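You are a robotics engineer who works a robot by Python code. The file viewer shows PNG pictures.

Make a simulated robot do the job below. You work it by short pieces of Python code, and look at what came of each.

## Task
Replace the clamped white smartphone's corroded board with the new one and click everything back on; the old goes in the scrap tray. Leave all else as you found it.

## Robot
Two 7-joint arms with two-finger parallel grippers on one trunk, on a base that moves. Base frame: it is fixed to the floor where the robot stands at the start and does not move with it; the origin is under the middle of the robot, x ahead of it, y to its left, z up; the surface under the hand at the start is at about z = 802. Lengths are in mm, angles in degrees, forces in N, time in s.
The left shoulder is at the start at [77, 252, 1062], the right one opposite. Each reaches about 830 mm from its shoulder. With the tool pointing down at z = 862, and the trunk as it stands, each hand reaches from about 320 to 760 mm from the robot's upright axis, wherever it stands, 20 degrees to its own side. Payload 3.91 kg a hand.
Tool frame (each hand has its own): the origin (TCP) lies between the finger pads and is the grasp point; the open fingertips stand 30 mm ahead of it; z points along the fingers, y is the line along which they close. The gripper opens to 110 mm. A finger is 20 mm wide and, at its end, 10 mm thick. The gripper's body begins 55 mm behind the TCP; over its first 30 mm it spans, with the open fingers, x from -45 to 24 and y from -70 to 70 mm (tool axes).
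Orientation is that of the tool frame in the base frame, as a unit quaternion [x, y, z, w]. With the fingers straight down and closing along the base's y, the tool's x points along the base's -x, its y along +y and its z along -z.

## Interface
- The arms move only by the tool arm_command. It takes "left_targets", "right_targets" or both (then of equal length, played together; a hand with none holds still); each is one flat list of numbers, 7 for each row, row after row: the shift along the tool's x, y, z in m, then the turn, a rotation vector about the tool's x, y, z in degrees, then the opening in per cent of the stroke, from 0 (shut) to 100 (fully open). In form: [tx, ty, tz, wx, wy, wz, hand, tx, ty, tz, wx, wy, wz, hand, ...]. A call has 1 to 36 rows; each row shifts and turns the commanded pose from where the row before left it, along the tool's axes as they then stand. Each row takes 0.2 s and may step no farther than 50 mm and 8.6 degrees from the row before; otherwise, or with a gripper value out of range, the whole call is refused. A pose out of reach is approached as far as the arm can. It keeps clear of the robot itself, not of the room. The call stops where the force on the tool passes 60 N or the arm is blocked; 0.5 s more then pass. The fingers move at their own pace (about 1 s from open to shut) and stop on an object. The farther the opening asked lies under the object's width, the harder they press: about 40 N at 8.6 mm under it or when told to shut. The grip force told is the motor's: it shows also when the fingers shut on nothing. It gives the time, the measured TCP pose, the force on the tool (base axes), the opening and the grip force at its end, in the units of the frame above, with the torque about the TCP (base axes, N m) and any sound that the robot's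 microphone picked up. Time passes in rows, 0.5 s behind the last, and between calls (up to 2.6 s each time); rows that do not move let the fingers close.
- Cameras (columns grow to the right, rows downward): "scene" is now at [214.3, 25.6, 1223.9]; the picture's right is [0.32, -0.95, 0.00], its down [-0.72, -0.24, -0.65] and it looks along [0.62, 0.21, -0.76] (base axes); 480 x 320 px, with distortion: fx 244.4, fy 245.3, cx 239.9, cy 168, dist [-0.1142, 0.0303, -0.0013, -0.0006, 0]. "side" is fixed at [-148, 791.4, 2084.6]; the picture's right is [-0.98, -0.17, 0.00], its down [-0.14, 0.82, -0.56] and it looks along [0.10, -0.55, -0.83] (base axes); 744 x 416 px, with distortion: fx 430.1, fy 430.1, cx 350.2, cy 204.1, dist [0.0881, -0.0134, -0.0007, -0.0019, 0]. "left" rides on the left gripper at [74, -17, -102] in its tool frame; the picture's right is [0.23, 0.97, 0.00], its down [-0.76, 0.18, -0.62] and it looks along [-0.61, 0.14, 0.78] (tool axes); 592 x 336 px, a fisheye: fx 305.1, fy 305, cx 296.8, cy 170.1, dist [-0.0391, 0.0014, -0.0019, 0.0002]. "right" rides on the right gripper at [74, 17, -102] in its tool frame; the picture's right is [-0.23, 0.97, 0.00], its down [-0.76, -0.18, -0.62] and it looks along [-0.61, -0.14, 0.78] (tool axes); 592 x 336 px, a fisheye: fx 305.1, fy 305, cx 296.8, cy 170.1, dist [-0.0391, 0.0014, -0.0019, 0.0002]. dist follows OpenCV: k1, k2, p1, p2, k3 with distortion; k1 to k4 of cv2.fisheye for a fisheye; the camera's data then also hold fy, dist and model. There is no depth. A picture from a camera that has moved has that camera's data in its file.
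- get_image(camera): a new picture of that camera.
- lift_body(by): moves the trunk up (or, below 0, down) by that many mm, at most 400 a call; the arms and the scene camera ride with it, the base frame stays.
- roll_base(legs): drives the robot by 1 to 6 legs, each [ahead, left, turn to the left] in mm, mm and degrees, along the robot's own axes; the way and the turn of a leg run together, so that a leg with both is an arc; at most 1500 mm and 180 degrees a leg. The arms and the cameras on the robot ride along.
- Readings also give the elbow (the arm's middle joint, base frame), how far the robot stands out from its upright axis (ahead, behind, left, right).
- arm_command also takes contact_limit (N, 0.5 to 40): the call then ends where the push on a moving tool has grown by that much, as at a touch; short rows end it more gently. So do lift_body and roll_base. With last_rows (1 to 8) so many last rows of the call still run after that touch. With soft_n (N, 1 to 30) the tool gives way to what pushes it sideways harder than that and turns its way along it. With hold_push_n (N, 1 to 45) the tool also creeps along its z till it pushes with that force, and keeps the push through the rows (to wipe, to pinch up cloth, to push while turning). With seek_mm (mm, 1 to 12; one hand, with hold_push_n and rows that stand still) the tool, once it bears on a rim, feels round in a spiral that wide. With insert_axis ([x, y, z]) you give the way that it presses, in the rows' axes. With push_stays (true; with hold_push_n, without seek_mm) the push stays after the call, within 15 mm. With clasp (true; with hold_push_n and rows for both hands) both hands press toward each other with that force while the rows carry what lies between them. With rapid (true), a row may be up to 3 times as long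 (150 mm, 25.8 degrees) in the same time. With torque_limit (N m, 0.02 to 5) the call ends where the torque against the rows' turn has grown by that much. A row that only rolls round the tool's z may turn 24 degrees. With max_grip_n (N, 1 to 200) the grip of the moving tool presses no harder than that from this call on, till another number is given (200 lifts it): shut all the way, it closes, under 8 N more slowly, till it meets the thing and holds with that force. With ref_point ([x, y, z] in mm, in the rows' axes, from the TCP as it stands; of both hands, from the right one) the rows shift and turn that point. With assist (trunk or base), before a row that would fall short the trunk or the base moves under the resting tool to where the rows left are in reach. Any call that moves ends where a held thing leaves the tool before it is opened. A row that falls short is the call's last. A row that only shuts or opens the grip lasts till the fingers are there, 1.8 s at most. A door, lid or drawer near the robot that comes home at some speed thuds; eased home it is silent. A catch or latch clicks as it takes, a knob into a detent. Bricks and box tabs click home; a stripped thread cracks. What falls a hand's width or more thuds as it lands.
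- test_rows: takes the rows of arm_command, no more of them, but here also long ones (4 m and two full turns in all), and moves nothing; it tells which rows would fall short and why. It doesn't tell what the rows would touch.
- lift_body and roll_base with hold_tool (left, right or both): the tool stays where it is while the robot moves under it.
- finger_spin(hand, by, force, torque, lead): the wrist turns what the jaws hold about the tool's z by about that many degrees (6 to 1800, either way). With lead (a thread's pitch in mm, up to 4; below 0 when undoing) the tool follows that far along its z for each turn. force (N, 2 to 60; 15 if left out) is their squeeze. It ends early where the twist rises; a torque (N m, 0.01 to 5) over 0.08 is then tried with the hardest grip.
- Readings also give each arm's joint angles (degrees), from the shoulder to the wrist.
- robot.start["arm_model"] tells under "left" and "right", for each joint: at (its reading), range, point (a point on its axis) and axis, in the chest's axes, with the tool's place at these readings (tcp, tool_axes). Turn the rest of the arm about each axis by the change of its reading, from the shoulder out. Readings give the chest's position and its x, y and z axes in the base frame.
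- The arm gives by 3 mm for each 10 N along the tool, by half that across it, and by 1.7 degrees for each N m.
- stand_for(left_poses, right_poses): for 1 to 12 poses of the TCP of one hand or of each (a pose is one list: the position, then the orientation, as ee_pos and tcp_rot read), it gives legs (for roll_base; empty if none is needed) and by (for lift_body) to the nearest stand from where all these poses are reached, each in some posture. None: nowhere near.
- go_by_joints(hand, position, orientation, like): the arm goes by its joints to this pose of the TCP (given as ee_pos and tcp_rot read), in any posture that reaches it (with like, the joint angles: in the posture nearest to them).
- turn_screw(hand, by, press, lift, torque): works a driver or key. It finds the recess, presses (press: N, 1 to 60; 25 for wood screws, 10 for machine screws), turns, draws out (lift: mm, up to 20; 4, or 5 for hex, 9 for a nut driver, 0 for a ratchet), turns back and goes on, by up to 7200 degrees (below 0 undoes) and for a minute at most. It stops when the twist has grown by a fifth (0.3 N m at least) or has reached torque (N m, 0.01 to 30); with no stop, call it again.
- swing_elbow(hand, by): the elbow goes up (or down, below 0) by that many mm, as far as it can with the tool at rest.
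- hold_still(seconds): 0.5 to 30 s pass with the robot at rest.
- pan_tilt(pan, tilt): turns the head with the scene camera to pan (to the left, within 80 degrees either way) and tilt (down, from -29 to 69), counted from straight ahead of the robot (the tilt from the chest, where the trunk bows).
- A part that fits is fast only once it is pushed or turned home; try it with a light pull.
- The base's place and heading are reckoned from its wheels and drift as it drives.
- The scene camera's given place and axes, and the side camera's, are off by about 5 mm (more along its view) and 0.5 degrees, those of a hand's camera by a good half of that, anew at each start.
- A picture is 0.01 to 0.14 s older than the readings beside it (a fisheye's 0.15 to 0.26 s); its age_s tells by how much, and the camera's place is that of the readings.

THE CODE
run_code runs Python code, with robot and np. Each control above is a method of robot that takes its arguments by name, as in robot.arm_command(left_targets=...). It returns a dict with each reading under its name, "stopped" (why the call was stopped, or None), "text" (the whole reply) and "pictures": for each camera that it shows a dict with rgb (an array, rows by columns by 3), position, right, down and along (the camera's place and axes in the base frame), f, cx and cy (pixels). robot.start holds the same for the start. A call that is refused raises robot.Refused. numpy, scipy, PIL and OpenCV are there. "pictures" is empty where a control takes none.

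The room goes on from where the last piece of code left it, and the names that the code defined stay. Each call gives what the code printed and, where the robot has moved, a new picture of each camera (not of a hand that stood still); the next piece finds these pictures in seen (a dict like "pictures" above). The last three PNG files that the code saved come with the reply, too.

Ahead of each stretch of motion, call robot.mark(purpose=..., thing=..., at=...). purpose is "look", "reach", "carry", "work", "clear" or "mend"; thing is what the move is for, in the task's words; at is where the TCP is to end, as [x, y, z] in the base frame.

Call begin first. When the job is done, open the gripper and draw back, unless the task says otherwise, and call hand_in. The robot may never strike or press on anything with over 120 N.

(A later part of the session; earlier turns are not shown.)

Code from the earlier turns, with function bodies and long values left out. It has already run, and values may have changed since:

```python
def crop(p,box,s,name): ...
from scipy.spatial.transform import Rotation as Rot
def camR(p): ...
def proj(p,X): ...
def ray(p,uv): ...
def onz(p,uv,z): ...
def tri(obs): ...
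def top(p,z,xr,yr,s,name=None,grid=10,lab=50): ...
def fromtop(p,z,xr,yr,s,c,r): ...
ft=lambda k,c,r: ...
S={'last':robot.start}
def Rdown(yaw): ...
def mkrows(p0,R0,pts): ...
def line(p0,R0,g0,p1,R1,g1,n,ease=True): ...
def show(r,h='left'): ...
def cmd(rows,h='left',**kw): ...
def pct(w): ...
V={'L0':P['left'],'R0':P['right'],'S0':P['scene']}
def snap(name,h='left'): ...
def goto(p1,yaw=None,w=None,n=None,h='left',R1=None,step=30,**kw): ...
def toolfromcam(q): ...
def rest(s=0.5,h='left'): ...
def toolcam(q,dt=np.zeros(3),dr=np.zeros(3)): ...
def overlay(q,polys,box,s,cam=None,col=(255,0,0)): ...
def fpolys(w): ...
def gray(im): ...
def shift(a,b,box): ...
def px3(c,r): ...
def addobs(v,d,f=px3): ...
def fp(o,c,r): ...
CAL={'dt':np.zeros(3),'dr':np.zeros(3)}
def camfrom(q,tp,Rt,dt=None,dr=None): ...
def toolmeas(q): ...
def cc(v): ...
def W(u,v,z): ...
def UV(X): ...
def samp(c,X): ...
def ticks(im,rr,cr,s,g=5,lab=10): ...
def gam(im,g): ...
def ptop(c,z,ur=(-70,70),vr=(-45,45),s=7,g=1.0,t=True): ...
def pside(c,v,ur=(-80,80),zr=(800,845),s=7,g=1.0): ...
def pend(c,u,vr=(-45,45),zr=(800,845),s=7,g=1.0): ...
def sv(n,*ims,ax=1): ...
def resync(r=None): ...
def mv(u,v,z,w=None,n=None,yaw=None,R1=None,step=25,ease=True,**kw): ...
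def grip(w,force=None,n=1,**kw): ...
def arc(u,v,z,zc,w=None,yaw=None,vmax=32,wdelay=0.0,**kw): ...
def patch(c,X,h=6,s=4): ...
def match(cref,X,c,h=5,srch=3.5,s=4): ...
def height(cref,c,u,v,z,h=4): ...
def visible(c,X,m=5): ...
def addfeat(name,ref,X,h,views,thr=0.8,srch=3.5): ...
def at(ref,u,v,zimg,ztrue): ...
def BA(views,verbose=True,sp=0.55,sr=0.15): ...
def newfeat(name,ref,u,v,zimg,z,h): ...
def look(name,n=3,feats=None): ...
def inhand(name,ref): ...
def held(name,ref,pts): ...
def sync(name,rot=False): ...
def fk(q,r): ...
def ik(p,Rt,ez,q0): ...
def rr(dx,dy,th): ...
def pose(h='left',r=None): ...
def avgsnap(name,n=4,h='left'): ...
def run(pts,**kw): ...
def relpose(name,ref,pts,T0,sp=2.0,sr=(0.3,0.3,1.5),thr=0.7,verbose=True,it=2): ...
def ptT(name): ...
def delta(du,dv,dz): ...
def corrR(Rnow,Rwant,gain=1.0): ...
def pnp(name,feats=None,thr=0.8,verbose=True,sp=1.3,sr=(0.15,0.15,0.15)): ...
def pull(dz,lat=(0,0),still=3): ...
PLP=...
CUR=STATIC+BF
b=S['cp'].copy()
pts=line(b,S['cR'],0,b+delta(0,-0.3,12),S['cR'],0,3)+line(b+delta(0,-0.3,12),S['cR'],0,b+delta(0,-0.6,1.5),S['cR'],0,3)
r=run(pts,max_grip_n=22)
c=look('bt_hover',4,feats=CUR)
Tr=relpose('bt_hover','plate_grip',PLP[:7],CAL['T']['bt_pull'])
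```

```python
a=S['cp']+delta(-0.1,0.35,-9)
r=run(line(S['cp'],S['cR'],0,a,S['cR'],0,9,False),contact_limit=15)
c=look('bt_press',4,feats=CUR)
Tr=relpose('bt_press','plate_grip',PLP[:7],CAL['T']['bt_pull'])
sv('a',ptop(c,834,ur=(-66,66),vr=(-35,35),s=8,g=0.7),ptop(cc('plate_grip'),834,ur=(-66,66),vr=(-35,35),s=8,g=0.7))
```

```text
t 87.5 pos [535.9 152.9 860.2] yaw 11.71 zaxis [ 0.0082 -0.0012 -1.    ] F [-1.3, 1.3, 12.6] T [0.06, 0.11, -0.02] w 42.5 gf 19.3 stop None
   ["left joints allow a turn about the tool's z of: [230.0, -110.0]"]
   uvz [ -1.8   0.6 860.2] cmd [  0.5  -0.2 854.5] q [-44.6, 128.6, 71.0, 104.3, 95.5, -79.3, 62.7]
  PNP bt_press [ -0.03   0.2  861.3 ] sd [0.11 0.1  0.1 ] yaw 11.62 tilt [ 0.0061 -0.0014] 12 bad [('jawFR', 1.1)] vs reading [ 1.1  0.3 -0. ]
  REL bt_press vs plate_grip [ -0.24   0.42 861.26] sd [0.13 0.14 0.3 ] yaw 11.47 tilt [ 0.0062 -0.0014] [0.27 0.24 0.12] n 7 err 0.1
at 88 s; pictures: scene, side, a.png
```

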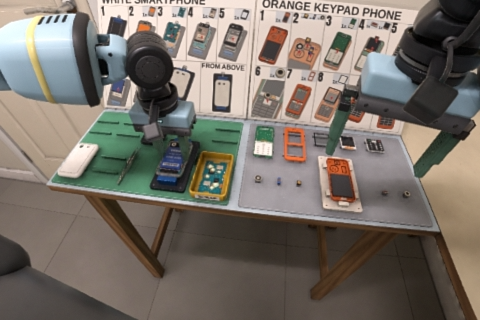

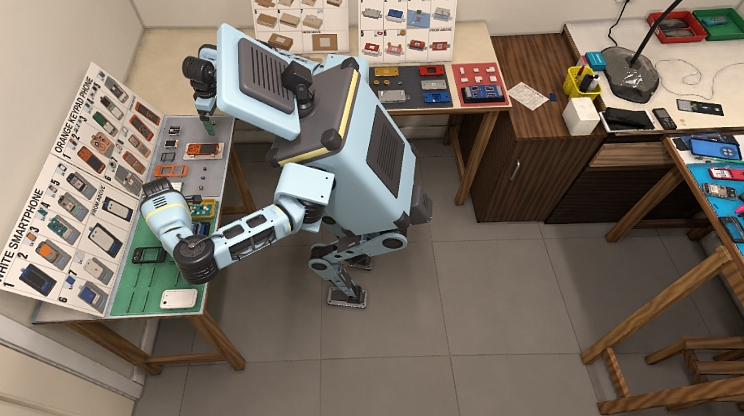

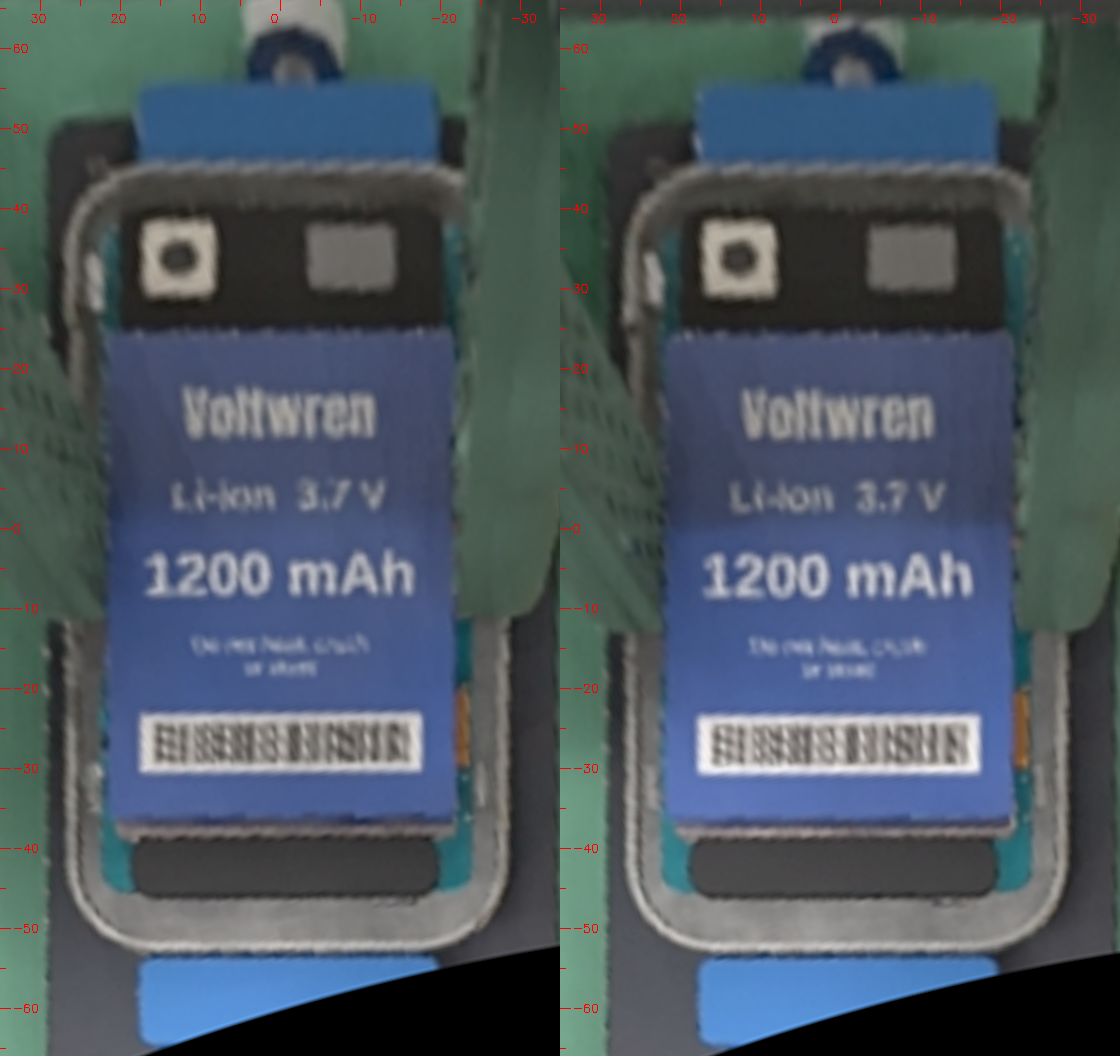

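```python
robot.mark(purpose='clear',thing='battery',at=W(-0.24,0.43,875).tolist())
a=S['cp']+delta(-0.4,0.45,5.3)
r=run(line(S['cp'],S['cR'],0,a,S['cR'],0,3,False)+[(a,S['cR'],0),(a,S['cR'],pct(52))])
c=look('bt_rel',4,feats=CUR)
BATP=PLP[:7]
for (u,v,z,h) in PLP:
    p,s_,d=match(cc('plate_grip'),W(u,v,z),c,h,3); print((u,v),d.round(2),round(s_,2))
```

```text
t 88.8 pos [536.7 152.2 859.8] yaw 11.71 zaxis [ 0.0042 -0.0016 -1.    ] F [0.3, -0.9, -0.3] T [0.01, 0.02, 0.0] w 52.1 gf 0.1 stop None
   ["left joints allow a turn about the tool's z of: [230.0, -110.0]"]
   uvz [ -1.1  -0.3 859.8] cmd [  0.1   0.2 859.8] q [-44.5, 128.5, 70.8, 104.5, 95.5, -79.2, 62.8]
  PNP bt_rel [ -0.03   0.54 860.11] sd [0.12 0.12 0.09] yaw 11.60 tilt [ 0.0053 -0.0017] 12 bad [('trFL', 0.6), ('jawFR', 1.1)] vs reading [0.9 1.4 0.1]
(-27, 14) [ 0.15 -0.06] 0.95
(-27, -14) [ 0.28 -0.1 ] 0.98
(-27, 0) [ 0.23 -0.05] 0.99
(13.5, -6) [0.19 0.  ] 0.98
(13.5, 7) [ 0.12 -0.01] 0.97
(-6, 10) [ 0.18 -0.04] 0.97
(-6, -10) [ 0.25 -0.05] 0.98
(36, -9) [0.04 0.2 ] 0.99
(36, 13) [-0.05  0.22] 0.99
at 89 s; pictures: scene, left, side
```

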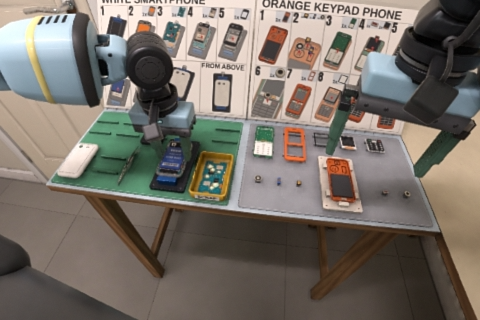

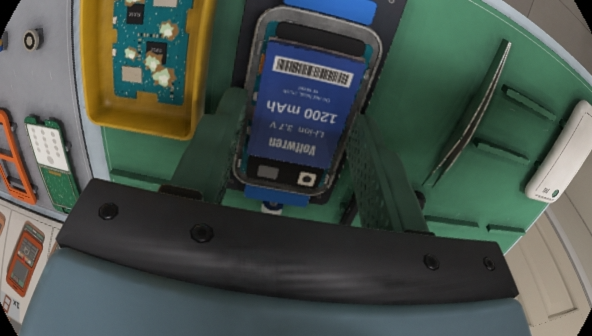

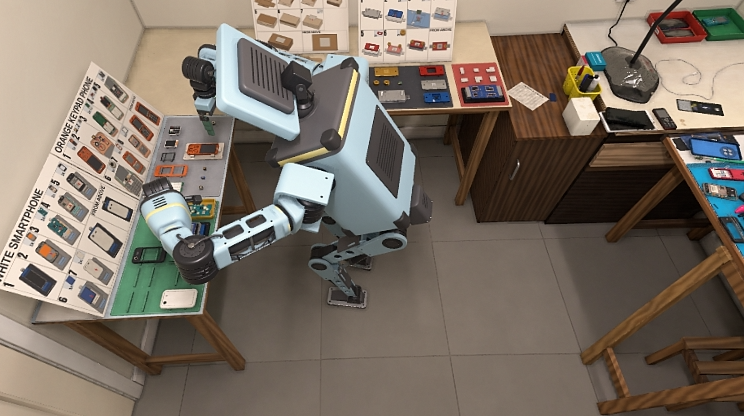

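```python
robot.mark(purpose='reach',thing='black frame',at=W(98.2,82,842.5).tolist())
r=arc(98.2,81.5,853,876,w=64,yaw=11.45,wdelay=0.3)
avgsnap('fr_over',4)
FRP0=[(37.3,12.7,834.8,6.5),(37.2,-4.8,834.7,6.5),(40,22.3,834.5,2.5),(40,-22.3,834.5,2.5),(-40,22.3,834.5,2.5),(-40,-22.3,834.5,2.5)]
held('frame_onC','frame_grip',FRP0)
# the frame as it was held, seen against the mat, in the pose of the first grip
V['frame_ref']=dict(V['frame_onC']); CAL['T']['frame_ref']=CAL['T']['frame_grip']
FRP=FRP0+[(25,21,834.6,3.5),(25,-21,834.6,3.5),(-36.5,21,834.6,3.5),(-36.5,-21,834.6,3.5)]
T=toolmeas(V['fr_over']); dC=CAL['T']['frame_onC'][0]-CAL['T']['frame_grip'][0]
Tr=relpose('fr_over','frame_ref',FRP,(T[0]-dC,T[1])); ptT('frame_grip')
sv('a',ptop(camfrom(V['fr_over'],*Tr),834.6,ur=(-60,60),vr=(-35,35),s=8,g=0.6),ptop(cc('frame_ref'),834.6,ur=(-60,60),vr=(-35,35),s=8,g=0.6))
```

```text
t 90.8 pos [615.7 253.3 851.2] yaw 11.59 zaxis [ 0.0042 -0.0016 -1.    ] F [-0.4, 0.5, -0.4] T [-0.01, 0.0, 0.04] w 64.0 gf 0.0 stop None
   ["left joints allow a turn about the tool's z of: [210.0, -130.0]"]
   uvz [ 96.3  83.2 851.2] cmd [ 98.2  81.5 853. ] q [-49.2, 130.3, 72.3, 77.9, 97.8, -80.2, 38.2]
   held ((37.3, 12.7), [-0.03, 0.01], 0.96)
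   held ((37.2, -4.8), [-0.04, 0.05], 0.99)
   held ((40, 22.3), [0.03, -0.03], 0.98)
   held ((40, -22.3), [-0.1, 0.01], 0.91)
   held ((-40, 22.3), [0.02, 0.01], 0.97)
   held ((-40, -22.3), [0.07, -0.17], 0.85)
  REL fr_over vs frame_ref [ -0.45   0.67 871.17] sd [0.14 0.22 0.21] yaw 11.41 tilt [ 0.0014 -0.01  ] [0.31 0.19 0.07] n 9 err 0.5
  POSE frame_grip [ -0.35   0.28 860.99] yaw 11.50 tilt [-0.001   0.0029]
at 91 s; pictures: scene, left, side, a.png
```

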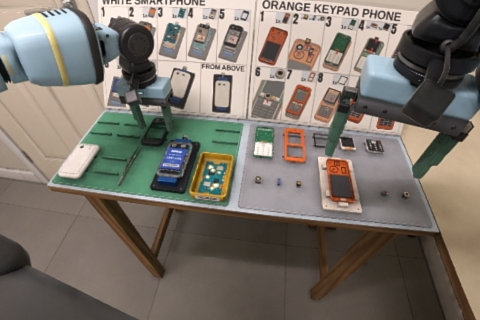

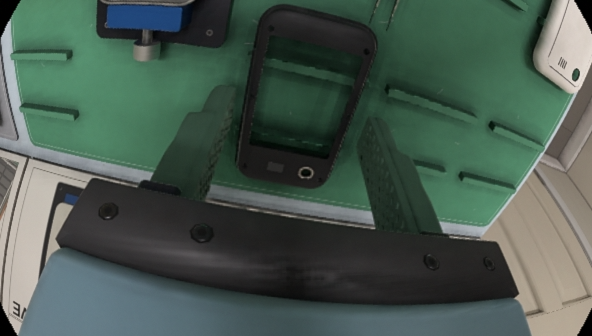

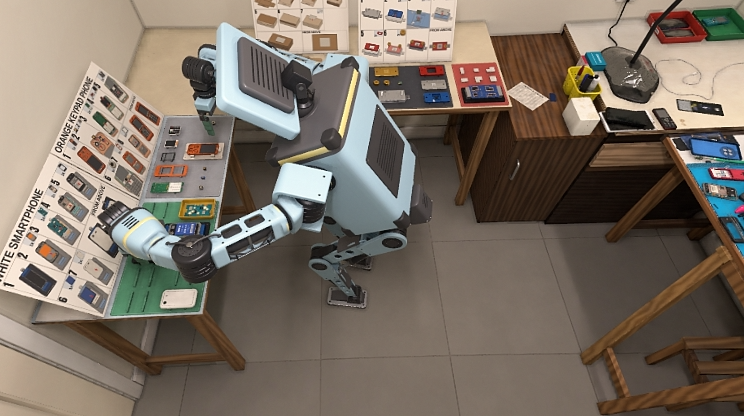

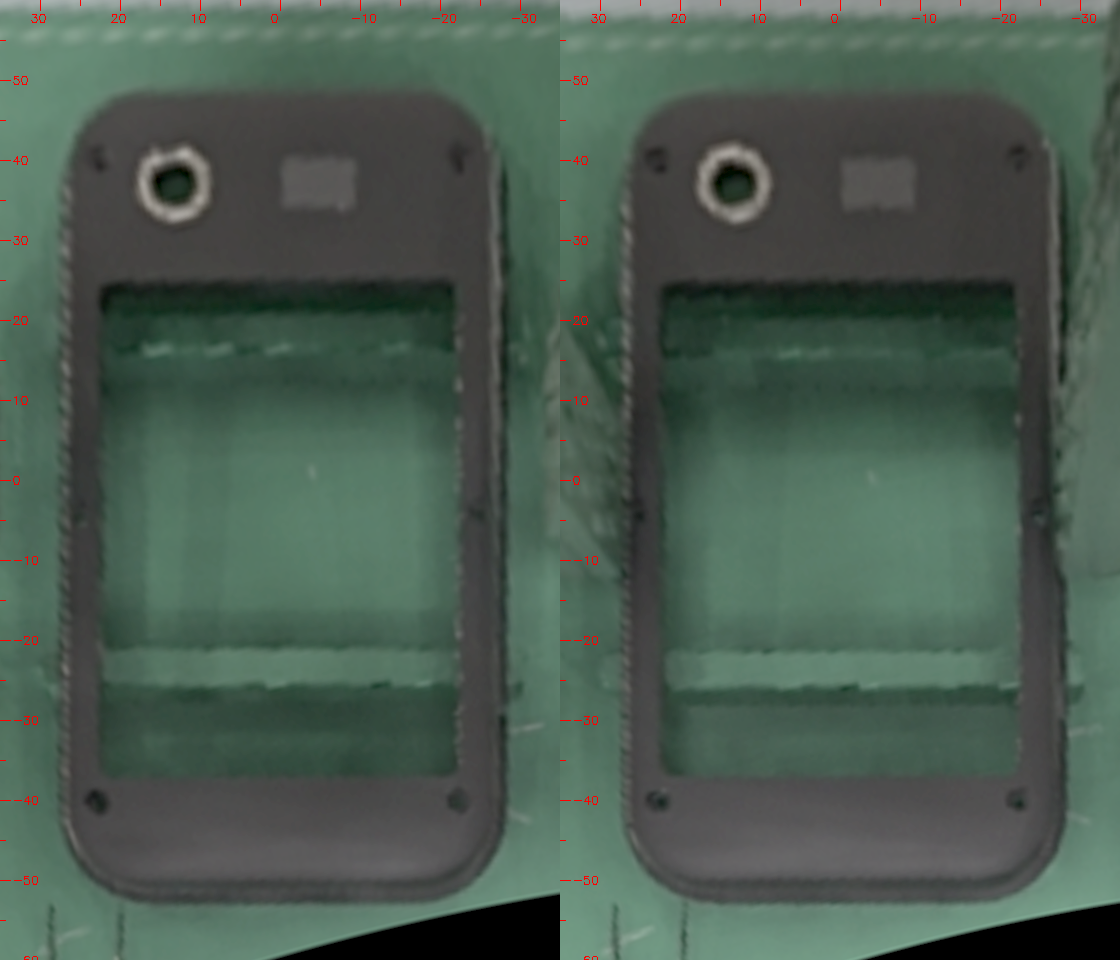

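```python
p1=S['cp']+(W(-0.35,0.3,860.9)-Tr[0])
r=run(line(S['cp'],S['cR'],S['g'],p1,Rdown(11.47),pct(61),3),contact_limit=3)
avgsnap('fr_pre',3); Tr=relpose('fr_pre','frame_ref',FRP,CAL['T']['frame_grip'])
if abs(Tr[0][2]-860.7)<1.3 and not r['stopped']:
    r=grip(0,24)
    avgsnap('fr_grip',3); Tr=relpose('fr_grip','frame_ref',FRP,CAL['T']['frame_grip'])
```

```text
t 91.8 pos [616.3 251.9 842.9] yaw 11.59 zaxis [ 0.0042 -0.0016 -1.    ] F [-0.2, 0.1, 0.0] T [0.02, 0.01, 0.01] w 60.5 gf 0.0 stop None
   ["left joints allow a turn about the tool's z of: [210.0, -130.0]"]
   uvz [ 96.6  81.7 842.9] cmd [ 98.3  81.1 842.7] q [-50.0, 130.6, 71.9, 77.8, 97.6, -79.1, 38.3]
  REL fr_pre vs frame_ref [ -0.2   -0.18 862.84] sd [0.09 0.12 0.19] yaw 11.50 tilt [0.0016 0.0004] [0.21 0.17 0.07] n 9 err 0.3
at 92 s; pictures: scene, left, side
```

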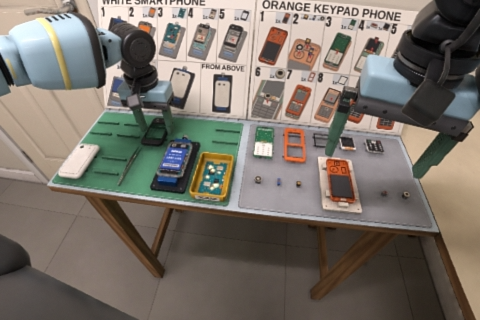

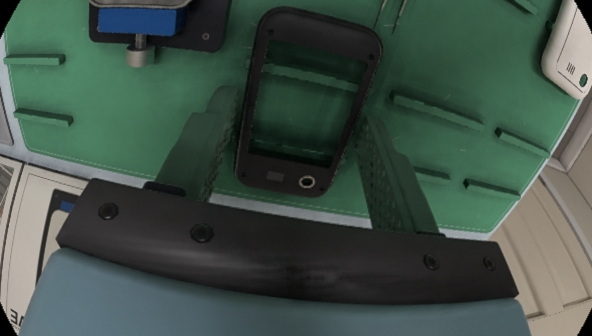

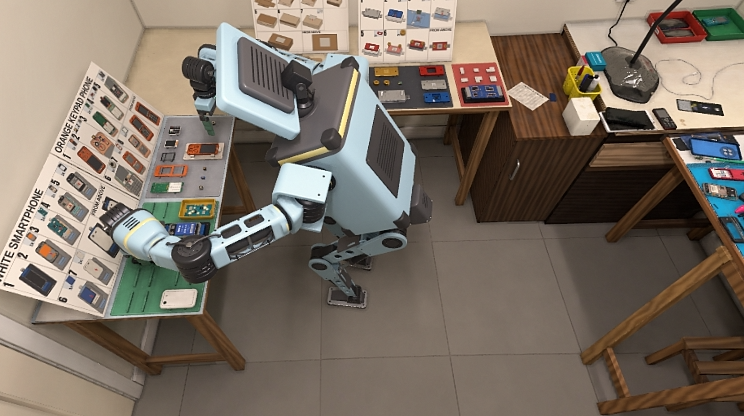

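```python
a=S['cp']+delta(0,0.4,-1.7)
r=run([(a,S['cR'],S['g']),(a,S['cR'],0)],max_grip_n=24)
avgsnap('fr_grip',3); Tr=relpose('fr_grip','frame_ref',FRP,CAL['T']['frame_grip'])
```

```text
t 92.7 pos [616.2 251.6 840.5] yaw 11.59 zaxis [ 0.004   0.0004 -1.    ] F [1.4, -0.7, -1.2] T [0.02, -0.01, -0.02] w 55.0 gf 22.7 stop None
   ["left joints allow a turn about the tool's z of: [210.0, -130.0]"]
   uvz [ 96.5  81.4 840.5] cmd [ 98.3  81.5 841. ] q [-50.1, 130.4, 71.7, 78.0, 97.5, -78.8, 38.4]
  REL fr_grip vs frame_ref [ -0.14   0.42 859.93] sd [0.09 0.14 0.18] yaw 11.50 tilt [ 0.002  -0.0017] [0.25 0.18 0.06] n 9 err 0.4
at 93 s; pictures: scene, left, side
```

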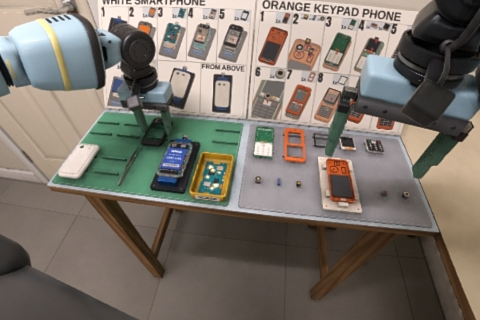

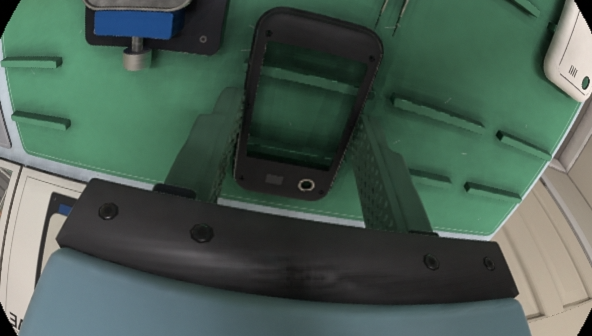

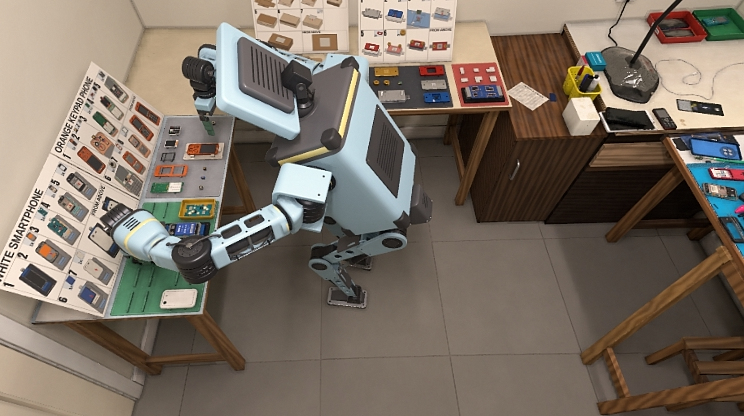

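```python
robot.mark(purpose='carry',thing='black frame',at=W(-0.14,0.42,860).tolist())
r=arc(0.2,-0.1,870,880,yaw=11.47,vmax=26)
c=look('fr_hover',4,feats=CUR)
TF=relpose('fr_hover','frame_ref',FRP0,CAL['T']['frame_grip'])
sv('a',ptop(c,834.5,ur=(-66,66),vr=(-35,35),s=8,g=0.6),ptop(cc('frame_grip'),834.5,ur=(-66,66),vr=(-35,35),s=8,g=0.6))
```

```text
t 94.9 pos [536.6 153.3 870.8] yaw 11.48 zaxis [-0.0022  0.0018 -1.    ] F [0.6, -0.3, -0.5] T [0.0, 0.0, -0.01] w 55.0 gf 22.5 stop None
   ["left joints allow a turn about the tool's z of: [230.0, -110.0]"]
   uvz [ -1.    0.8 870.8] cmd [  0.2  -0.1 870. ] q [-46.1, 128.5, 73.6, 103.9, 95.5, -81.5, 62.4]
  PNP fr_hover [  1.14   1.05 872.1 ] sd [0.15 0.14 0.1 ] yaw 11.51 tilt [-0.0019 -0.0005] 11 bad [('trFL', 2.0)] vs reading [1.6 0.9 1. ]
  REL fr_hover vs frame_ref [ -0.22   0.39 859.84] sd [0.15 0.17 0.23] yaw 11.60 tilt [ 0.0047 -0.0032] [0.33 0.23 0.07] n 6 err 0.3
at 95 s; pictures: scene, left, side, a.png
```

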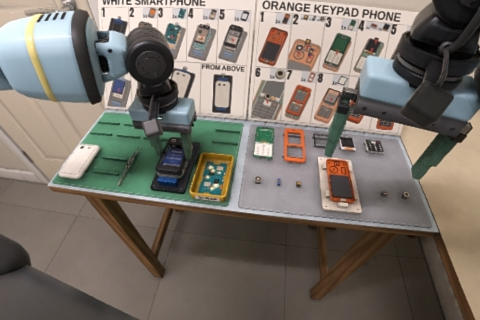

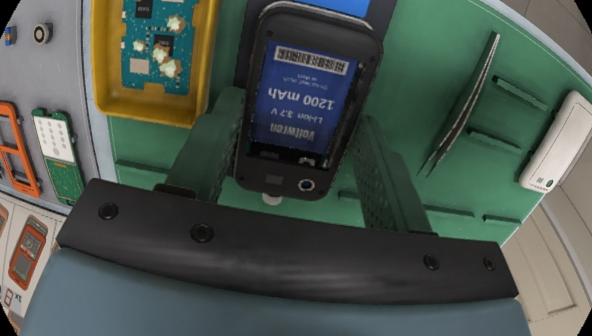

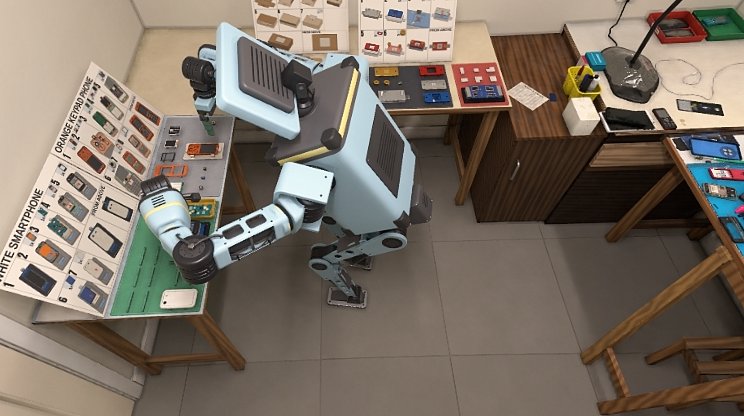

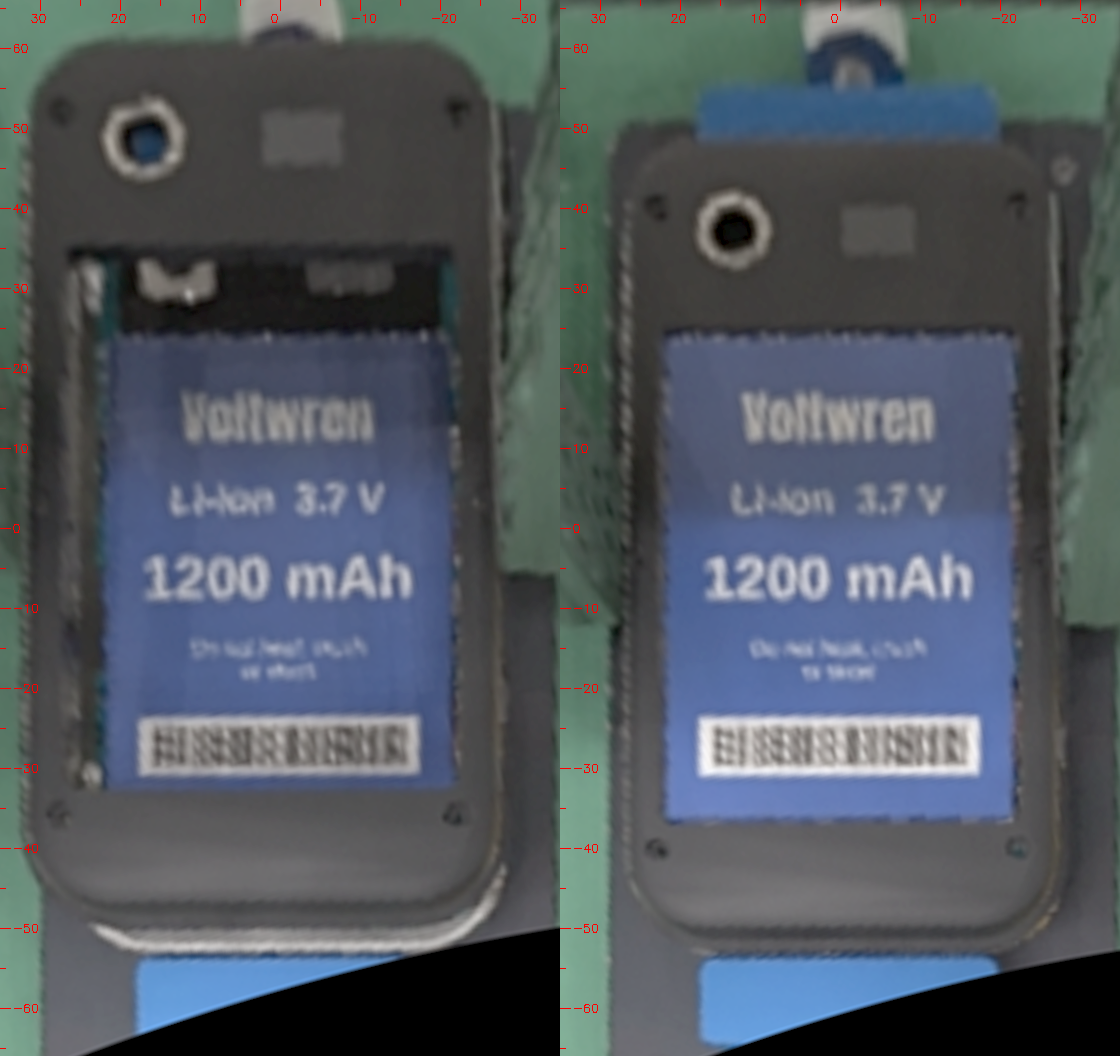

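```python
BT=[]
for i,(u,v,z,h) in enumerate(PLP[:7]):
    newfeat('bt%d'%i,'bt_rel',u,v,z,z,h); BT.append('bt%d'%i)
CUR2=[k for k in CUR if k not in('jawFR','jawFL')]+BT
pnp('fr_hover',CUR2)
r=run(line(S['cp'],S['cR'],0,W(-0.2,-0.3,863.5),Rot.from_rotvec(delta(0,-0.002,0))*Rdown(11.48),0,4),contact_limit=2.5)
c=look('fr_hover2',4,feats=CUR2)
TF=relpose('fr_hover2','frame_ref',FRP0,CAL['T']['frame_grip'])
```

```text
PNP fr_hover [  1.34   0.91 872.14] sd [0.07 0.05 0.09] yaw 11.52 tilt [-0.0035 -0.0004] 18 bad [('trFL', 2.4)] vs reading [1.9 0.8 1.1]
t 95.9 pos [535.4 151.9 863.8] yaw 11.48 zaxis [-0.004  -0.0004 -1.    ] F [0.4, 0.6, -0.3] T [0.01, 0.02, 0.02] w 55.0 gf 23.5 stop None
   ["left joints allow a turn about the tool's z of: [230.0, -110.0]"]
   uvz [ -2.4  -0.3 863.8] cmd [ -0.2  -0.3 863.5] q [-46.6, 128.5, 73.2, 104.0, 95.1, -80.7, 62.5]
  PNP fr_hover2 [ -0.54  -0.16 865.68] sd [0.06 0.05 0.09] yaw 11.48 tilt [-0.0039 -0.0012] 16 bad [] vs reading [1.4 0.3 1.7]
  REL fr_hover2 vs frame_ref [ -0.14   0.32 860.19] sd [0.1  0.16 0.23] yaw 11.60 tilt [-0.0016 -0.0026] [0.33 0.18 0.06] n 6 err 0.3
at 96 s; pictures: scene, left, side
```

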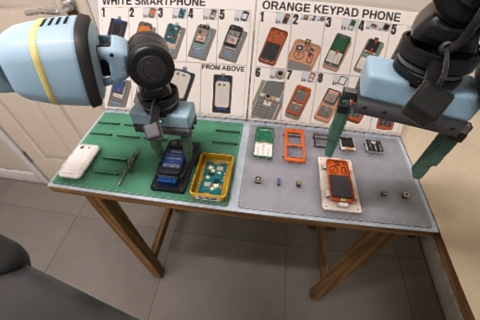

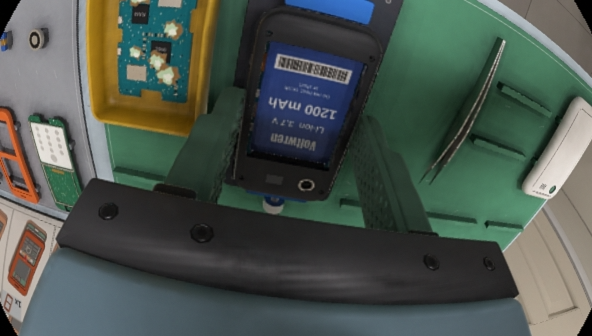

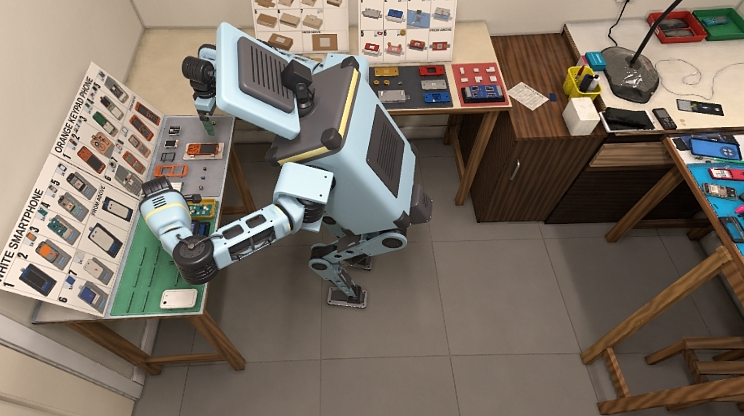

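```python
T=CAL['T']['fr_hover2']
Rw=Rot.from_rotvec([0,-0.0008,0])*Rot.from_rotvec([-0.002,0,0])*Rdown(11.53); print(Rw.as_matrix()[:,2])
R1=corrR(T[1],Rw,0.6)
a=S['cp']+delta(0.4,0.5,-1.0); b=a+[0,0,-3.5]
r=run([(a,R1,0)]+line(a,R1,0,b,R1,0,3,False),contact_limit=2.5)
c=look('fr_low',4,feats=CUR2)
sv('a',ptop(c,834.5,ur=(-66,66),vr=(-35,35),s=8,g=0.6),ptop(cc('frame_grip'),834.5,ur=(-66,66),vr=(-35,35),s=8,g=0.6))
```

```text
[ 0.0008     -0.002      -0.99999768]
t 97.1 pos [536.  152.3 859.9] yaw 11.59 zaxis [ 0.0058  0.0026 -1.    ] F [0.0, 0.7, 2.8] T [0.02, 0.04, 0.01] w 55.0 gf 23.4 stop None
   ["left joints allow a turn about the tool's z of: [230.0, -110.0]"]
   uvz [ -1.8  -0.1 859.9] cmd [  0.2   0.2 859. ] q [-46.8, 128.4, 72.8, 104.3, 94.3, -80.1, 62.8]
  PNP fr_low [ -0.26   0.15 860.79] sd [0.06 0.05 0.09] yaw 11.45 tilt [0.0041 0.0013] 17 bad [('trFL', 3.4)] vs reading [1.9 0.2 0.4]
at 97 s; pictures: scene, left, side, a.png
```

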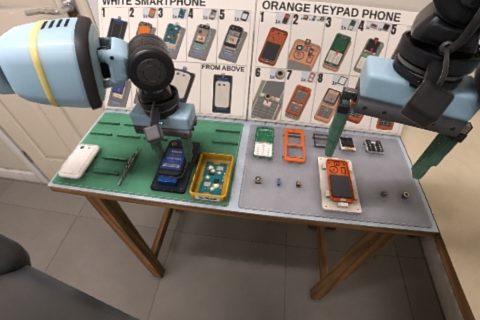

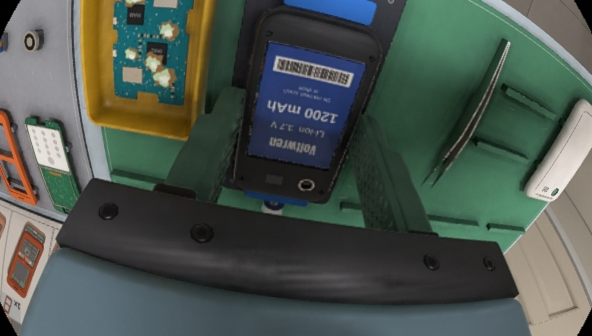

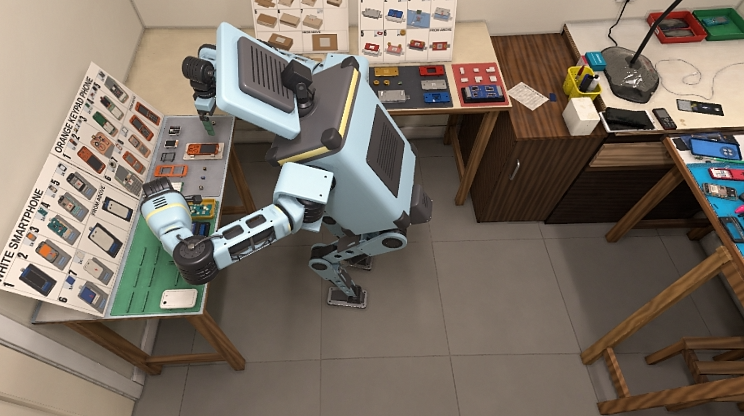

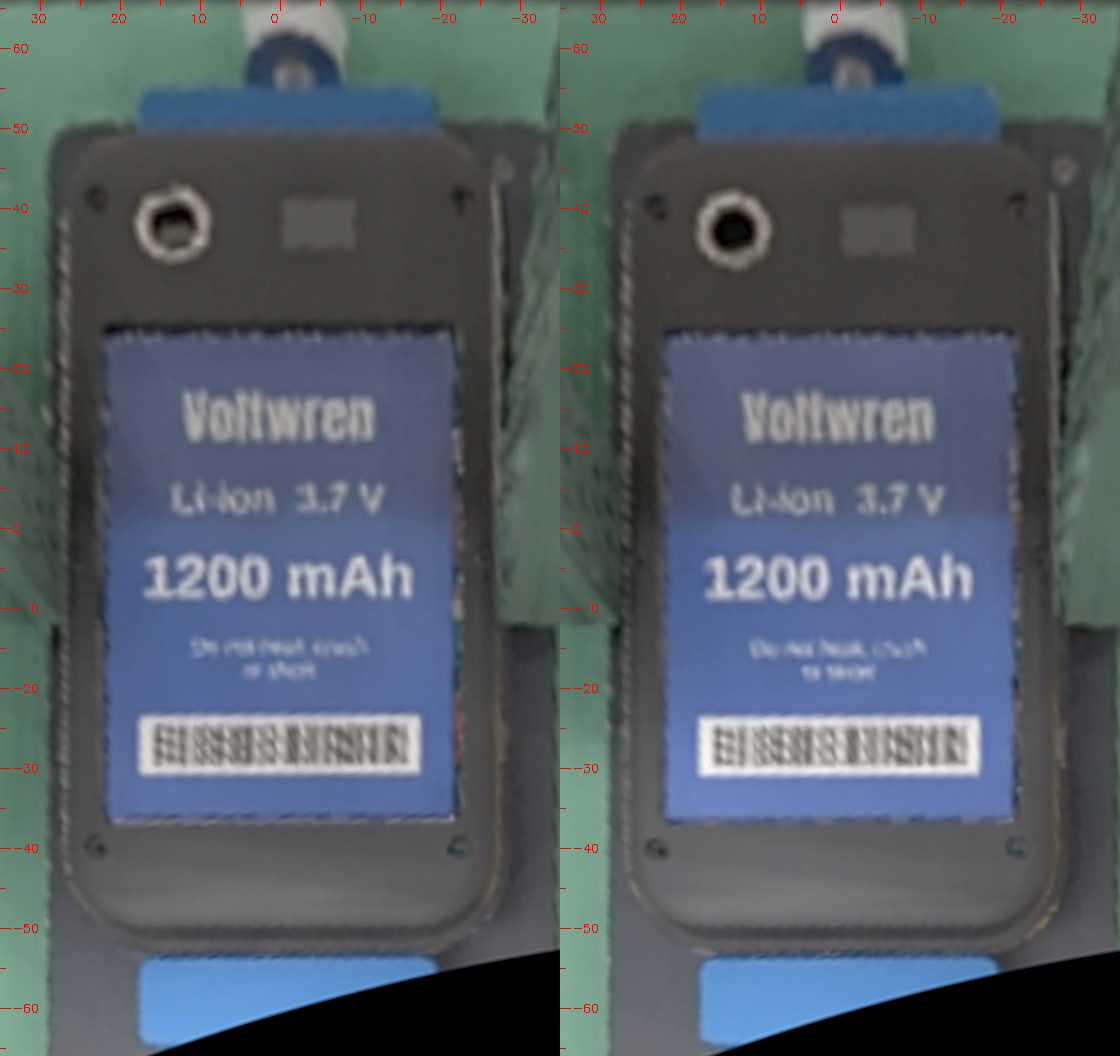

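```python
robot.mark(purpose='work',thing='black frame: click it home',at=W(-0.15,0.4,860).tolist())
a=S['cp']+delta(0,0.2,-5.0)
r=run(line(S['cp'],S['cR'],0,a,S['cR'],0,6,False),contact_limit=15)
c=look('fr_press',4,feats=CUR2)
TF=relpose('fr_press','frame_grip',FRP0,CAL['T']['fr_press'])
sv('a',ptop(c,834.5,ur=(-66,66),vr=(-35,35),s=8,g=0.6),ptop(cc('frame_grip'),834.5,ur=(-66,66),vr=(-35,35),s=8,g=0.6))
```

```text
t 98.5 pos [536.8 153.2 860. ] yaw 11.59 zaxis [ 0.0056  0.0046 -1.    ] F [-0.4, 1.4, 11.9] T [0.0, 0.13, -0.01] w 55.0 gf 23.5 stop None
   ["left joints allow a turn about the tool's z of: [230.0, -110.0]", 'heard: snap']
   uvz [ -0.8   0.7 860. ] cmd [  0.2   0.4 854. ] q [-46.9, 128.5, 72.7, 104.1, 94.3, -79.9, 62.7]
  PNP fr_press [ -0.03   0.41 859.66] sd [0.06 0.05 0.09] yaw 11.48 tilt [0.0034 0.0011] 18 bad [('trFL', 2.6)] vs reading [ 0.7  0.1 -0.5]
  REL fr_press vs frame_grip [ -0.31   0.55 859.99] sd [0.14 0.18 0.23] yaw 11.50 tilt [ 0.0062 -0.0071] [0.37 0.2  0.07] n 6 err 0.3
at 99 s; pictures: scene, side, a.png
```

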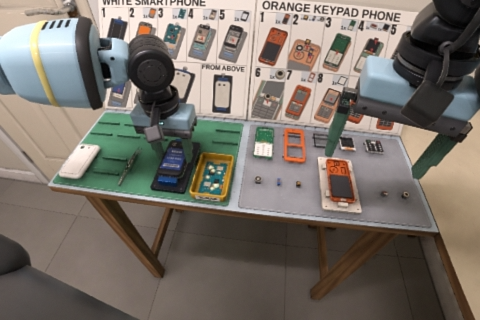

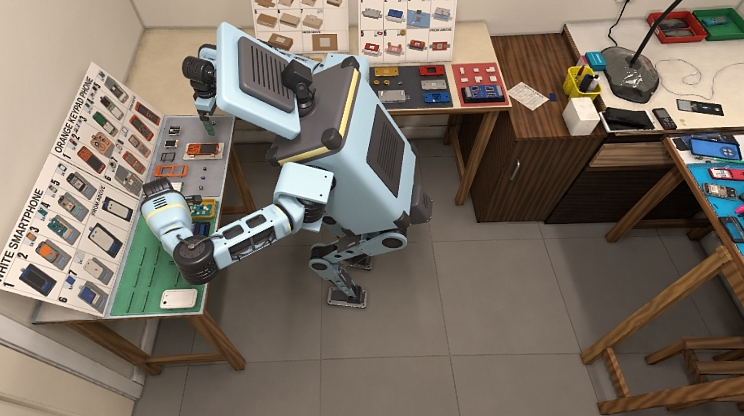

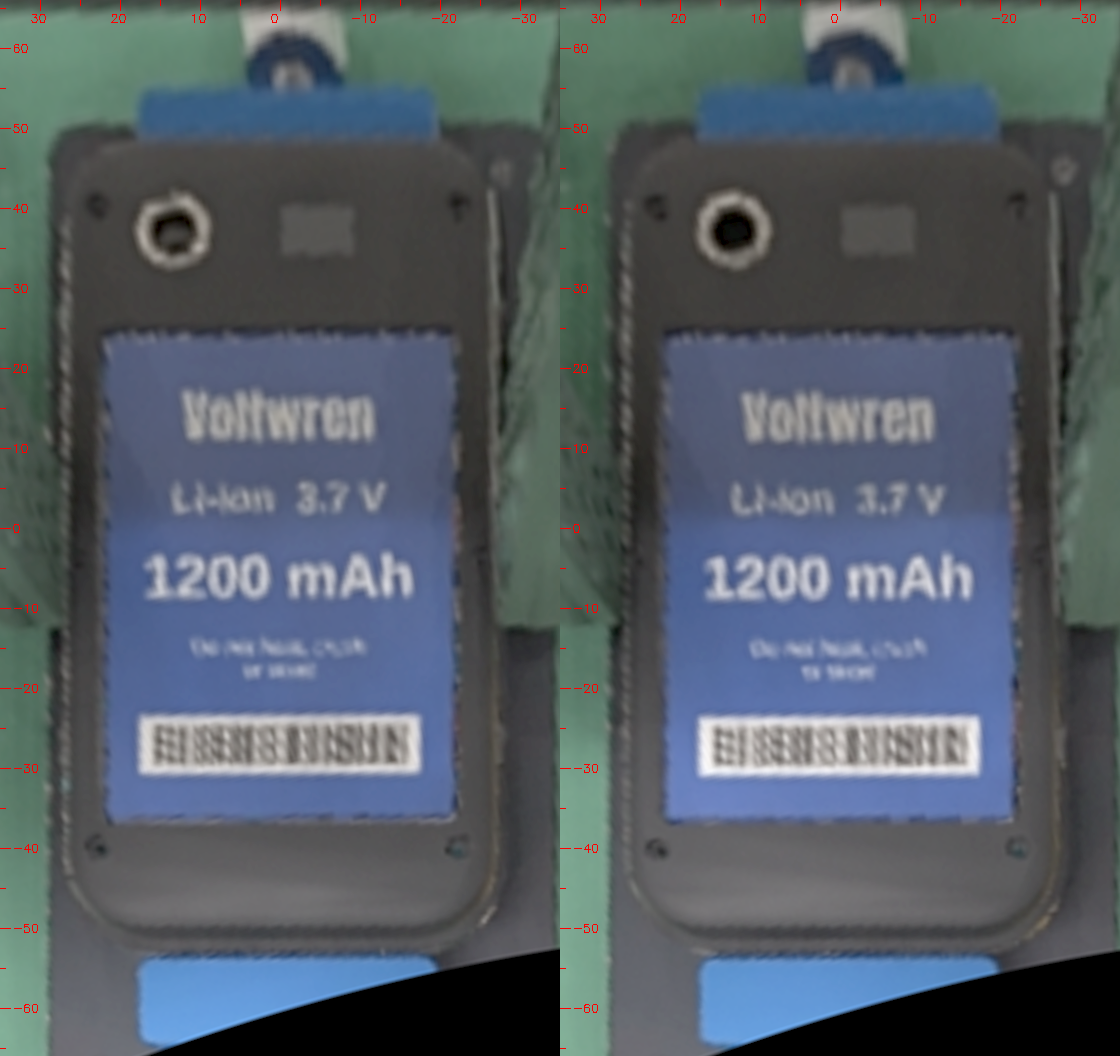

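```python
robot.mark(purpose='work',thing='black frame: light pull to check',at=W(-0.15,0.4,860).tolist())
r=pull(6.3,(0,0.1))
print(r['left_mean force'])
c=look('fr_pull',3,feats=CUR2)
```

```text
t 99.8 pos [536.8 153.3 860.1] yaw 11.48 zaxis [ 0.0056  0.0046 -1.    ] F [-0.1, -0.8, -2.8] T [0.03, 0.01, 0.02] w 55.0 gf 23.2 stop None
   ["left joints allow a turn about the tool's z of: [230.0, -110.0]"]
   uvz [ -0.8   0.8 860.1] cmd [  0.2   0.5 860.3] q [-46.6, 128.5, 72.5, 104.3, 94.4, -79.9, 62.8]
[0.32, -0.25, -2.47]
  PNP fr_pull [ -0.03   0.41 859.71] sd [0.06 0.05 0.09] yaw 11.47 tilt [0.0022 0.0009] 18 bad [('trFL', 2.7)] vs reading [ 0.6  0.  -0.5]
at 100 s; pictures: scene, side
```

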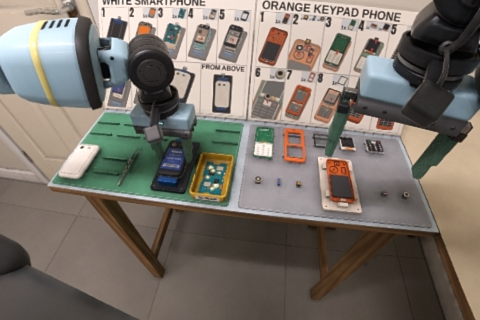

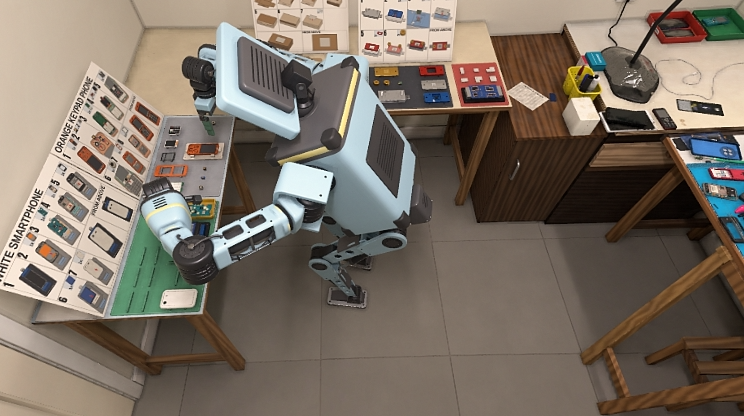

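```python
robot.mark(purpose='work',thing='battery: press it home in the frame',at=W(-5.7,0.4,864.2).tolist())
R_=S['cR']; b=S['cp'].copy()
pts=[(b+[0,0,-0.7],R_,pct(61)),(b+[0,0,4],R_,pct(61)),(W(-1,0.3,871),R_,pct(61)),(W(-4,0.2,872),R_,pct(35)),(W(-5.5,0.1,870.5),R_,pct(14)),(W(-5.5,0.1,868),R_,pct(14))]
r=run(pts,max_grip_n=200)
print(r['left_width'])
a=W(-5.5,0.1,856)
r=run(line(S['cp'],R_,S['g'],a,R_,S['g'],10,False),contact_limit=18)
c=look('bt_push',3,feats=CUR)
```

```text
t 101.6 pos [529.6 151.4 867.6] yaw 11.48 zaxis [ 0.0056  0.0046 -1.    ] F [0.1, 0.4, -0.8] T [-0.02, 0.0, 0.02] w 13.6 gf 0.2 stop None
   ["left joints allow a turn about the tool's z of: [230.0, -110.0]"]
   uvz [ -8.2   0.3 867.6] cmd [ -5.5   0.1 868. ] q [-45.3, 127.9, 72.5, 105.8, 95.1, -80.6, 63.6]
13.6
t 103.8 pos [530.3 152.  863.7] yaw 11.59 zaxis [ 0.006   0.0006 -1.    ] F [-2.1, 3.0, 16.8] T [-0.01, 0.19, -0.02] w 13.6 gf 0.0 stop None
   ["left joints allow a turn about the tool's z of: [230.0, -110.0]"]
   uvz [ -7.4   0.8 863.7] cmd [ -5.5   0.1 856. ] q [-45.7, 128.1, 72.0, 105.5, 94.7, -79.9, 63.5]
  PNP bt_push [ -6.07   0.06 864.45] sd [0.12 0.1  0.1 ] yaw 11.48 tilt [0.0059 0.0017] 11 bad [] vs reading [ 1.5 -0.2  0.3]
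at 104 s; pictures: scene, left, side
```

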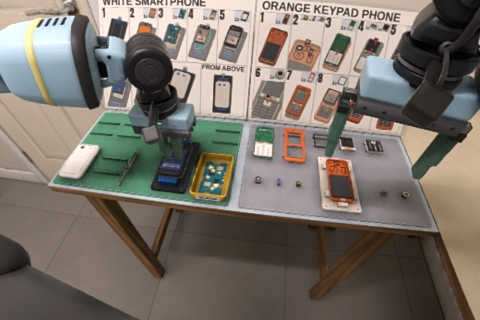

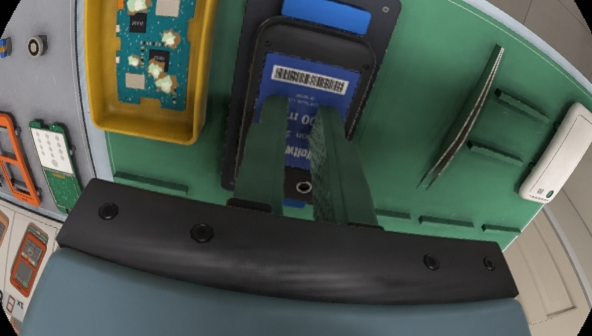

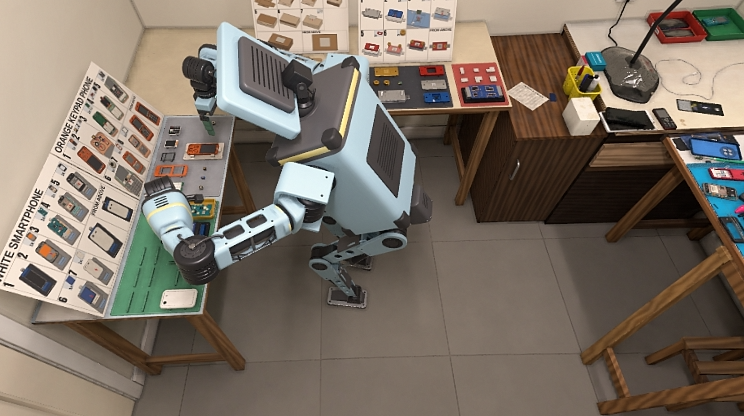

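```python
p=[(W(-5.5,0,880),Rdown(11.4),60),(W(-25,236.5,880),Rdown(11.4),60),(W(-25,236.5,839),Rdown(11.4),60)]
t=robot.test_rows(left_targets=mkrows(S['cp'],S['cR'],p))['text']; print(t)
if 'every row' in t:
    robot.mark(purpose='reach',thing='back cover',at=W(-25.1,236.9,839.9).tolist())
    r=arc(-25,236.3,851,882,w=69,yaw=11.35,wdelay=0.2,vmax=34)
    avgsnap('cv_over',4)
    CVP0=[(37,-6.2,836,6),(-43.3,21,836,3.5),(-43.3,-21,836,3.5),(-44,0,836,3)][:3]
    V['cover_ref']=dict(V['cover_onB']); CAL['T']['cover_ref']=CAL['T']['cover_grip']
    held('cover_onB','cover_grip',CVP0)
    CVP=CVP0+[(37,13.2,836,6.5),(46,24,833,5),(46,-24,833,5),(-49,25,831,5),(-49,-25,831,5)]
    T=toolmeas(V['cv_over']); dB=CAL['T']['cover_onB'][0]-CAL['T']['cover_grip'][0]
    Tr=relpose('cv_over','cover_ref',CVP,(T[0]-dB,T[1])); ptT('cover_grip')
    sv('a',ptop(camfrom(V['cv_over'],*Tr),836,ur=(-60,60),vr=(-38,38),s=8),ptop(cc('cover_ref'),836,ur=(-60,60),vr=(-38,38),s=8))
```

```text
every row is in reach
t 106.7 pos [464.8 379.2 851.1] yaw 11.48 zaxis [ 0.002   0.0002 -1.    ] F [0.3, -0.6, 0.5] T [0.05, -0.01, -0.04] w 69.2 gf 0.0 stop None
   ["left joints allow a turn about the tool's z of: [200.0, -140.0]"]
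   uvz [-26.7 236.4 851.1] cmd [-25.  236.3 851. ] q [-39.4, 97.6, 66.1, 102.4, 91.1, -83.9, 30.8]
   held ((37, -6.2), [0.08, 0.01], 0.98)
   held ((-43.3, 21), [-0.02, 0.01], 0.99)
   held ((-43.3, -21), [0.0, 0.01], 0.97)
  REL cv_over vs cover_ref [ -0.83   0.91 872.13] sd [0.15 0.2  0.29] yaw 11.17 tilt [0.0066 0.0036] [0.26 0.27 0.1 ] n 8 err 4.3
  POSE cover_grip [ -0.89   0.42 860.34] yaw 11.40 tilt [ 0.0006 -0.0013]
at 107 s; pictures: scene, left, side, a.png
```

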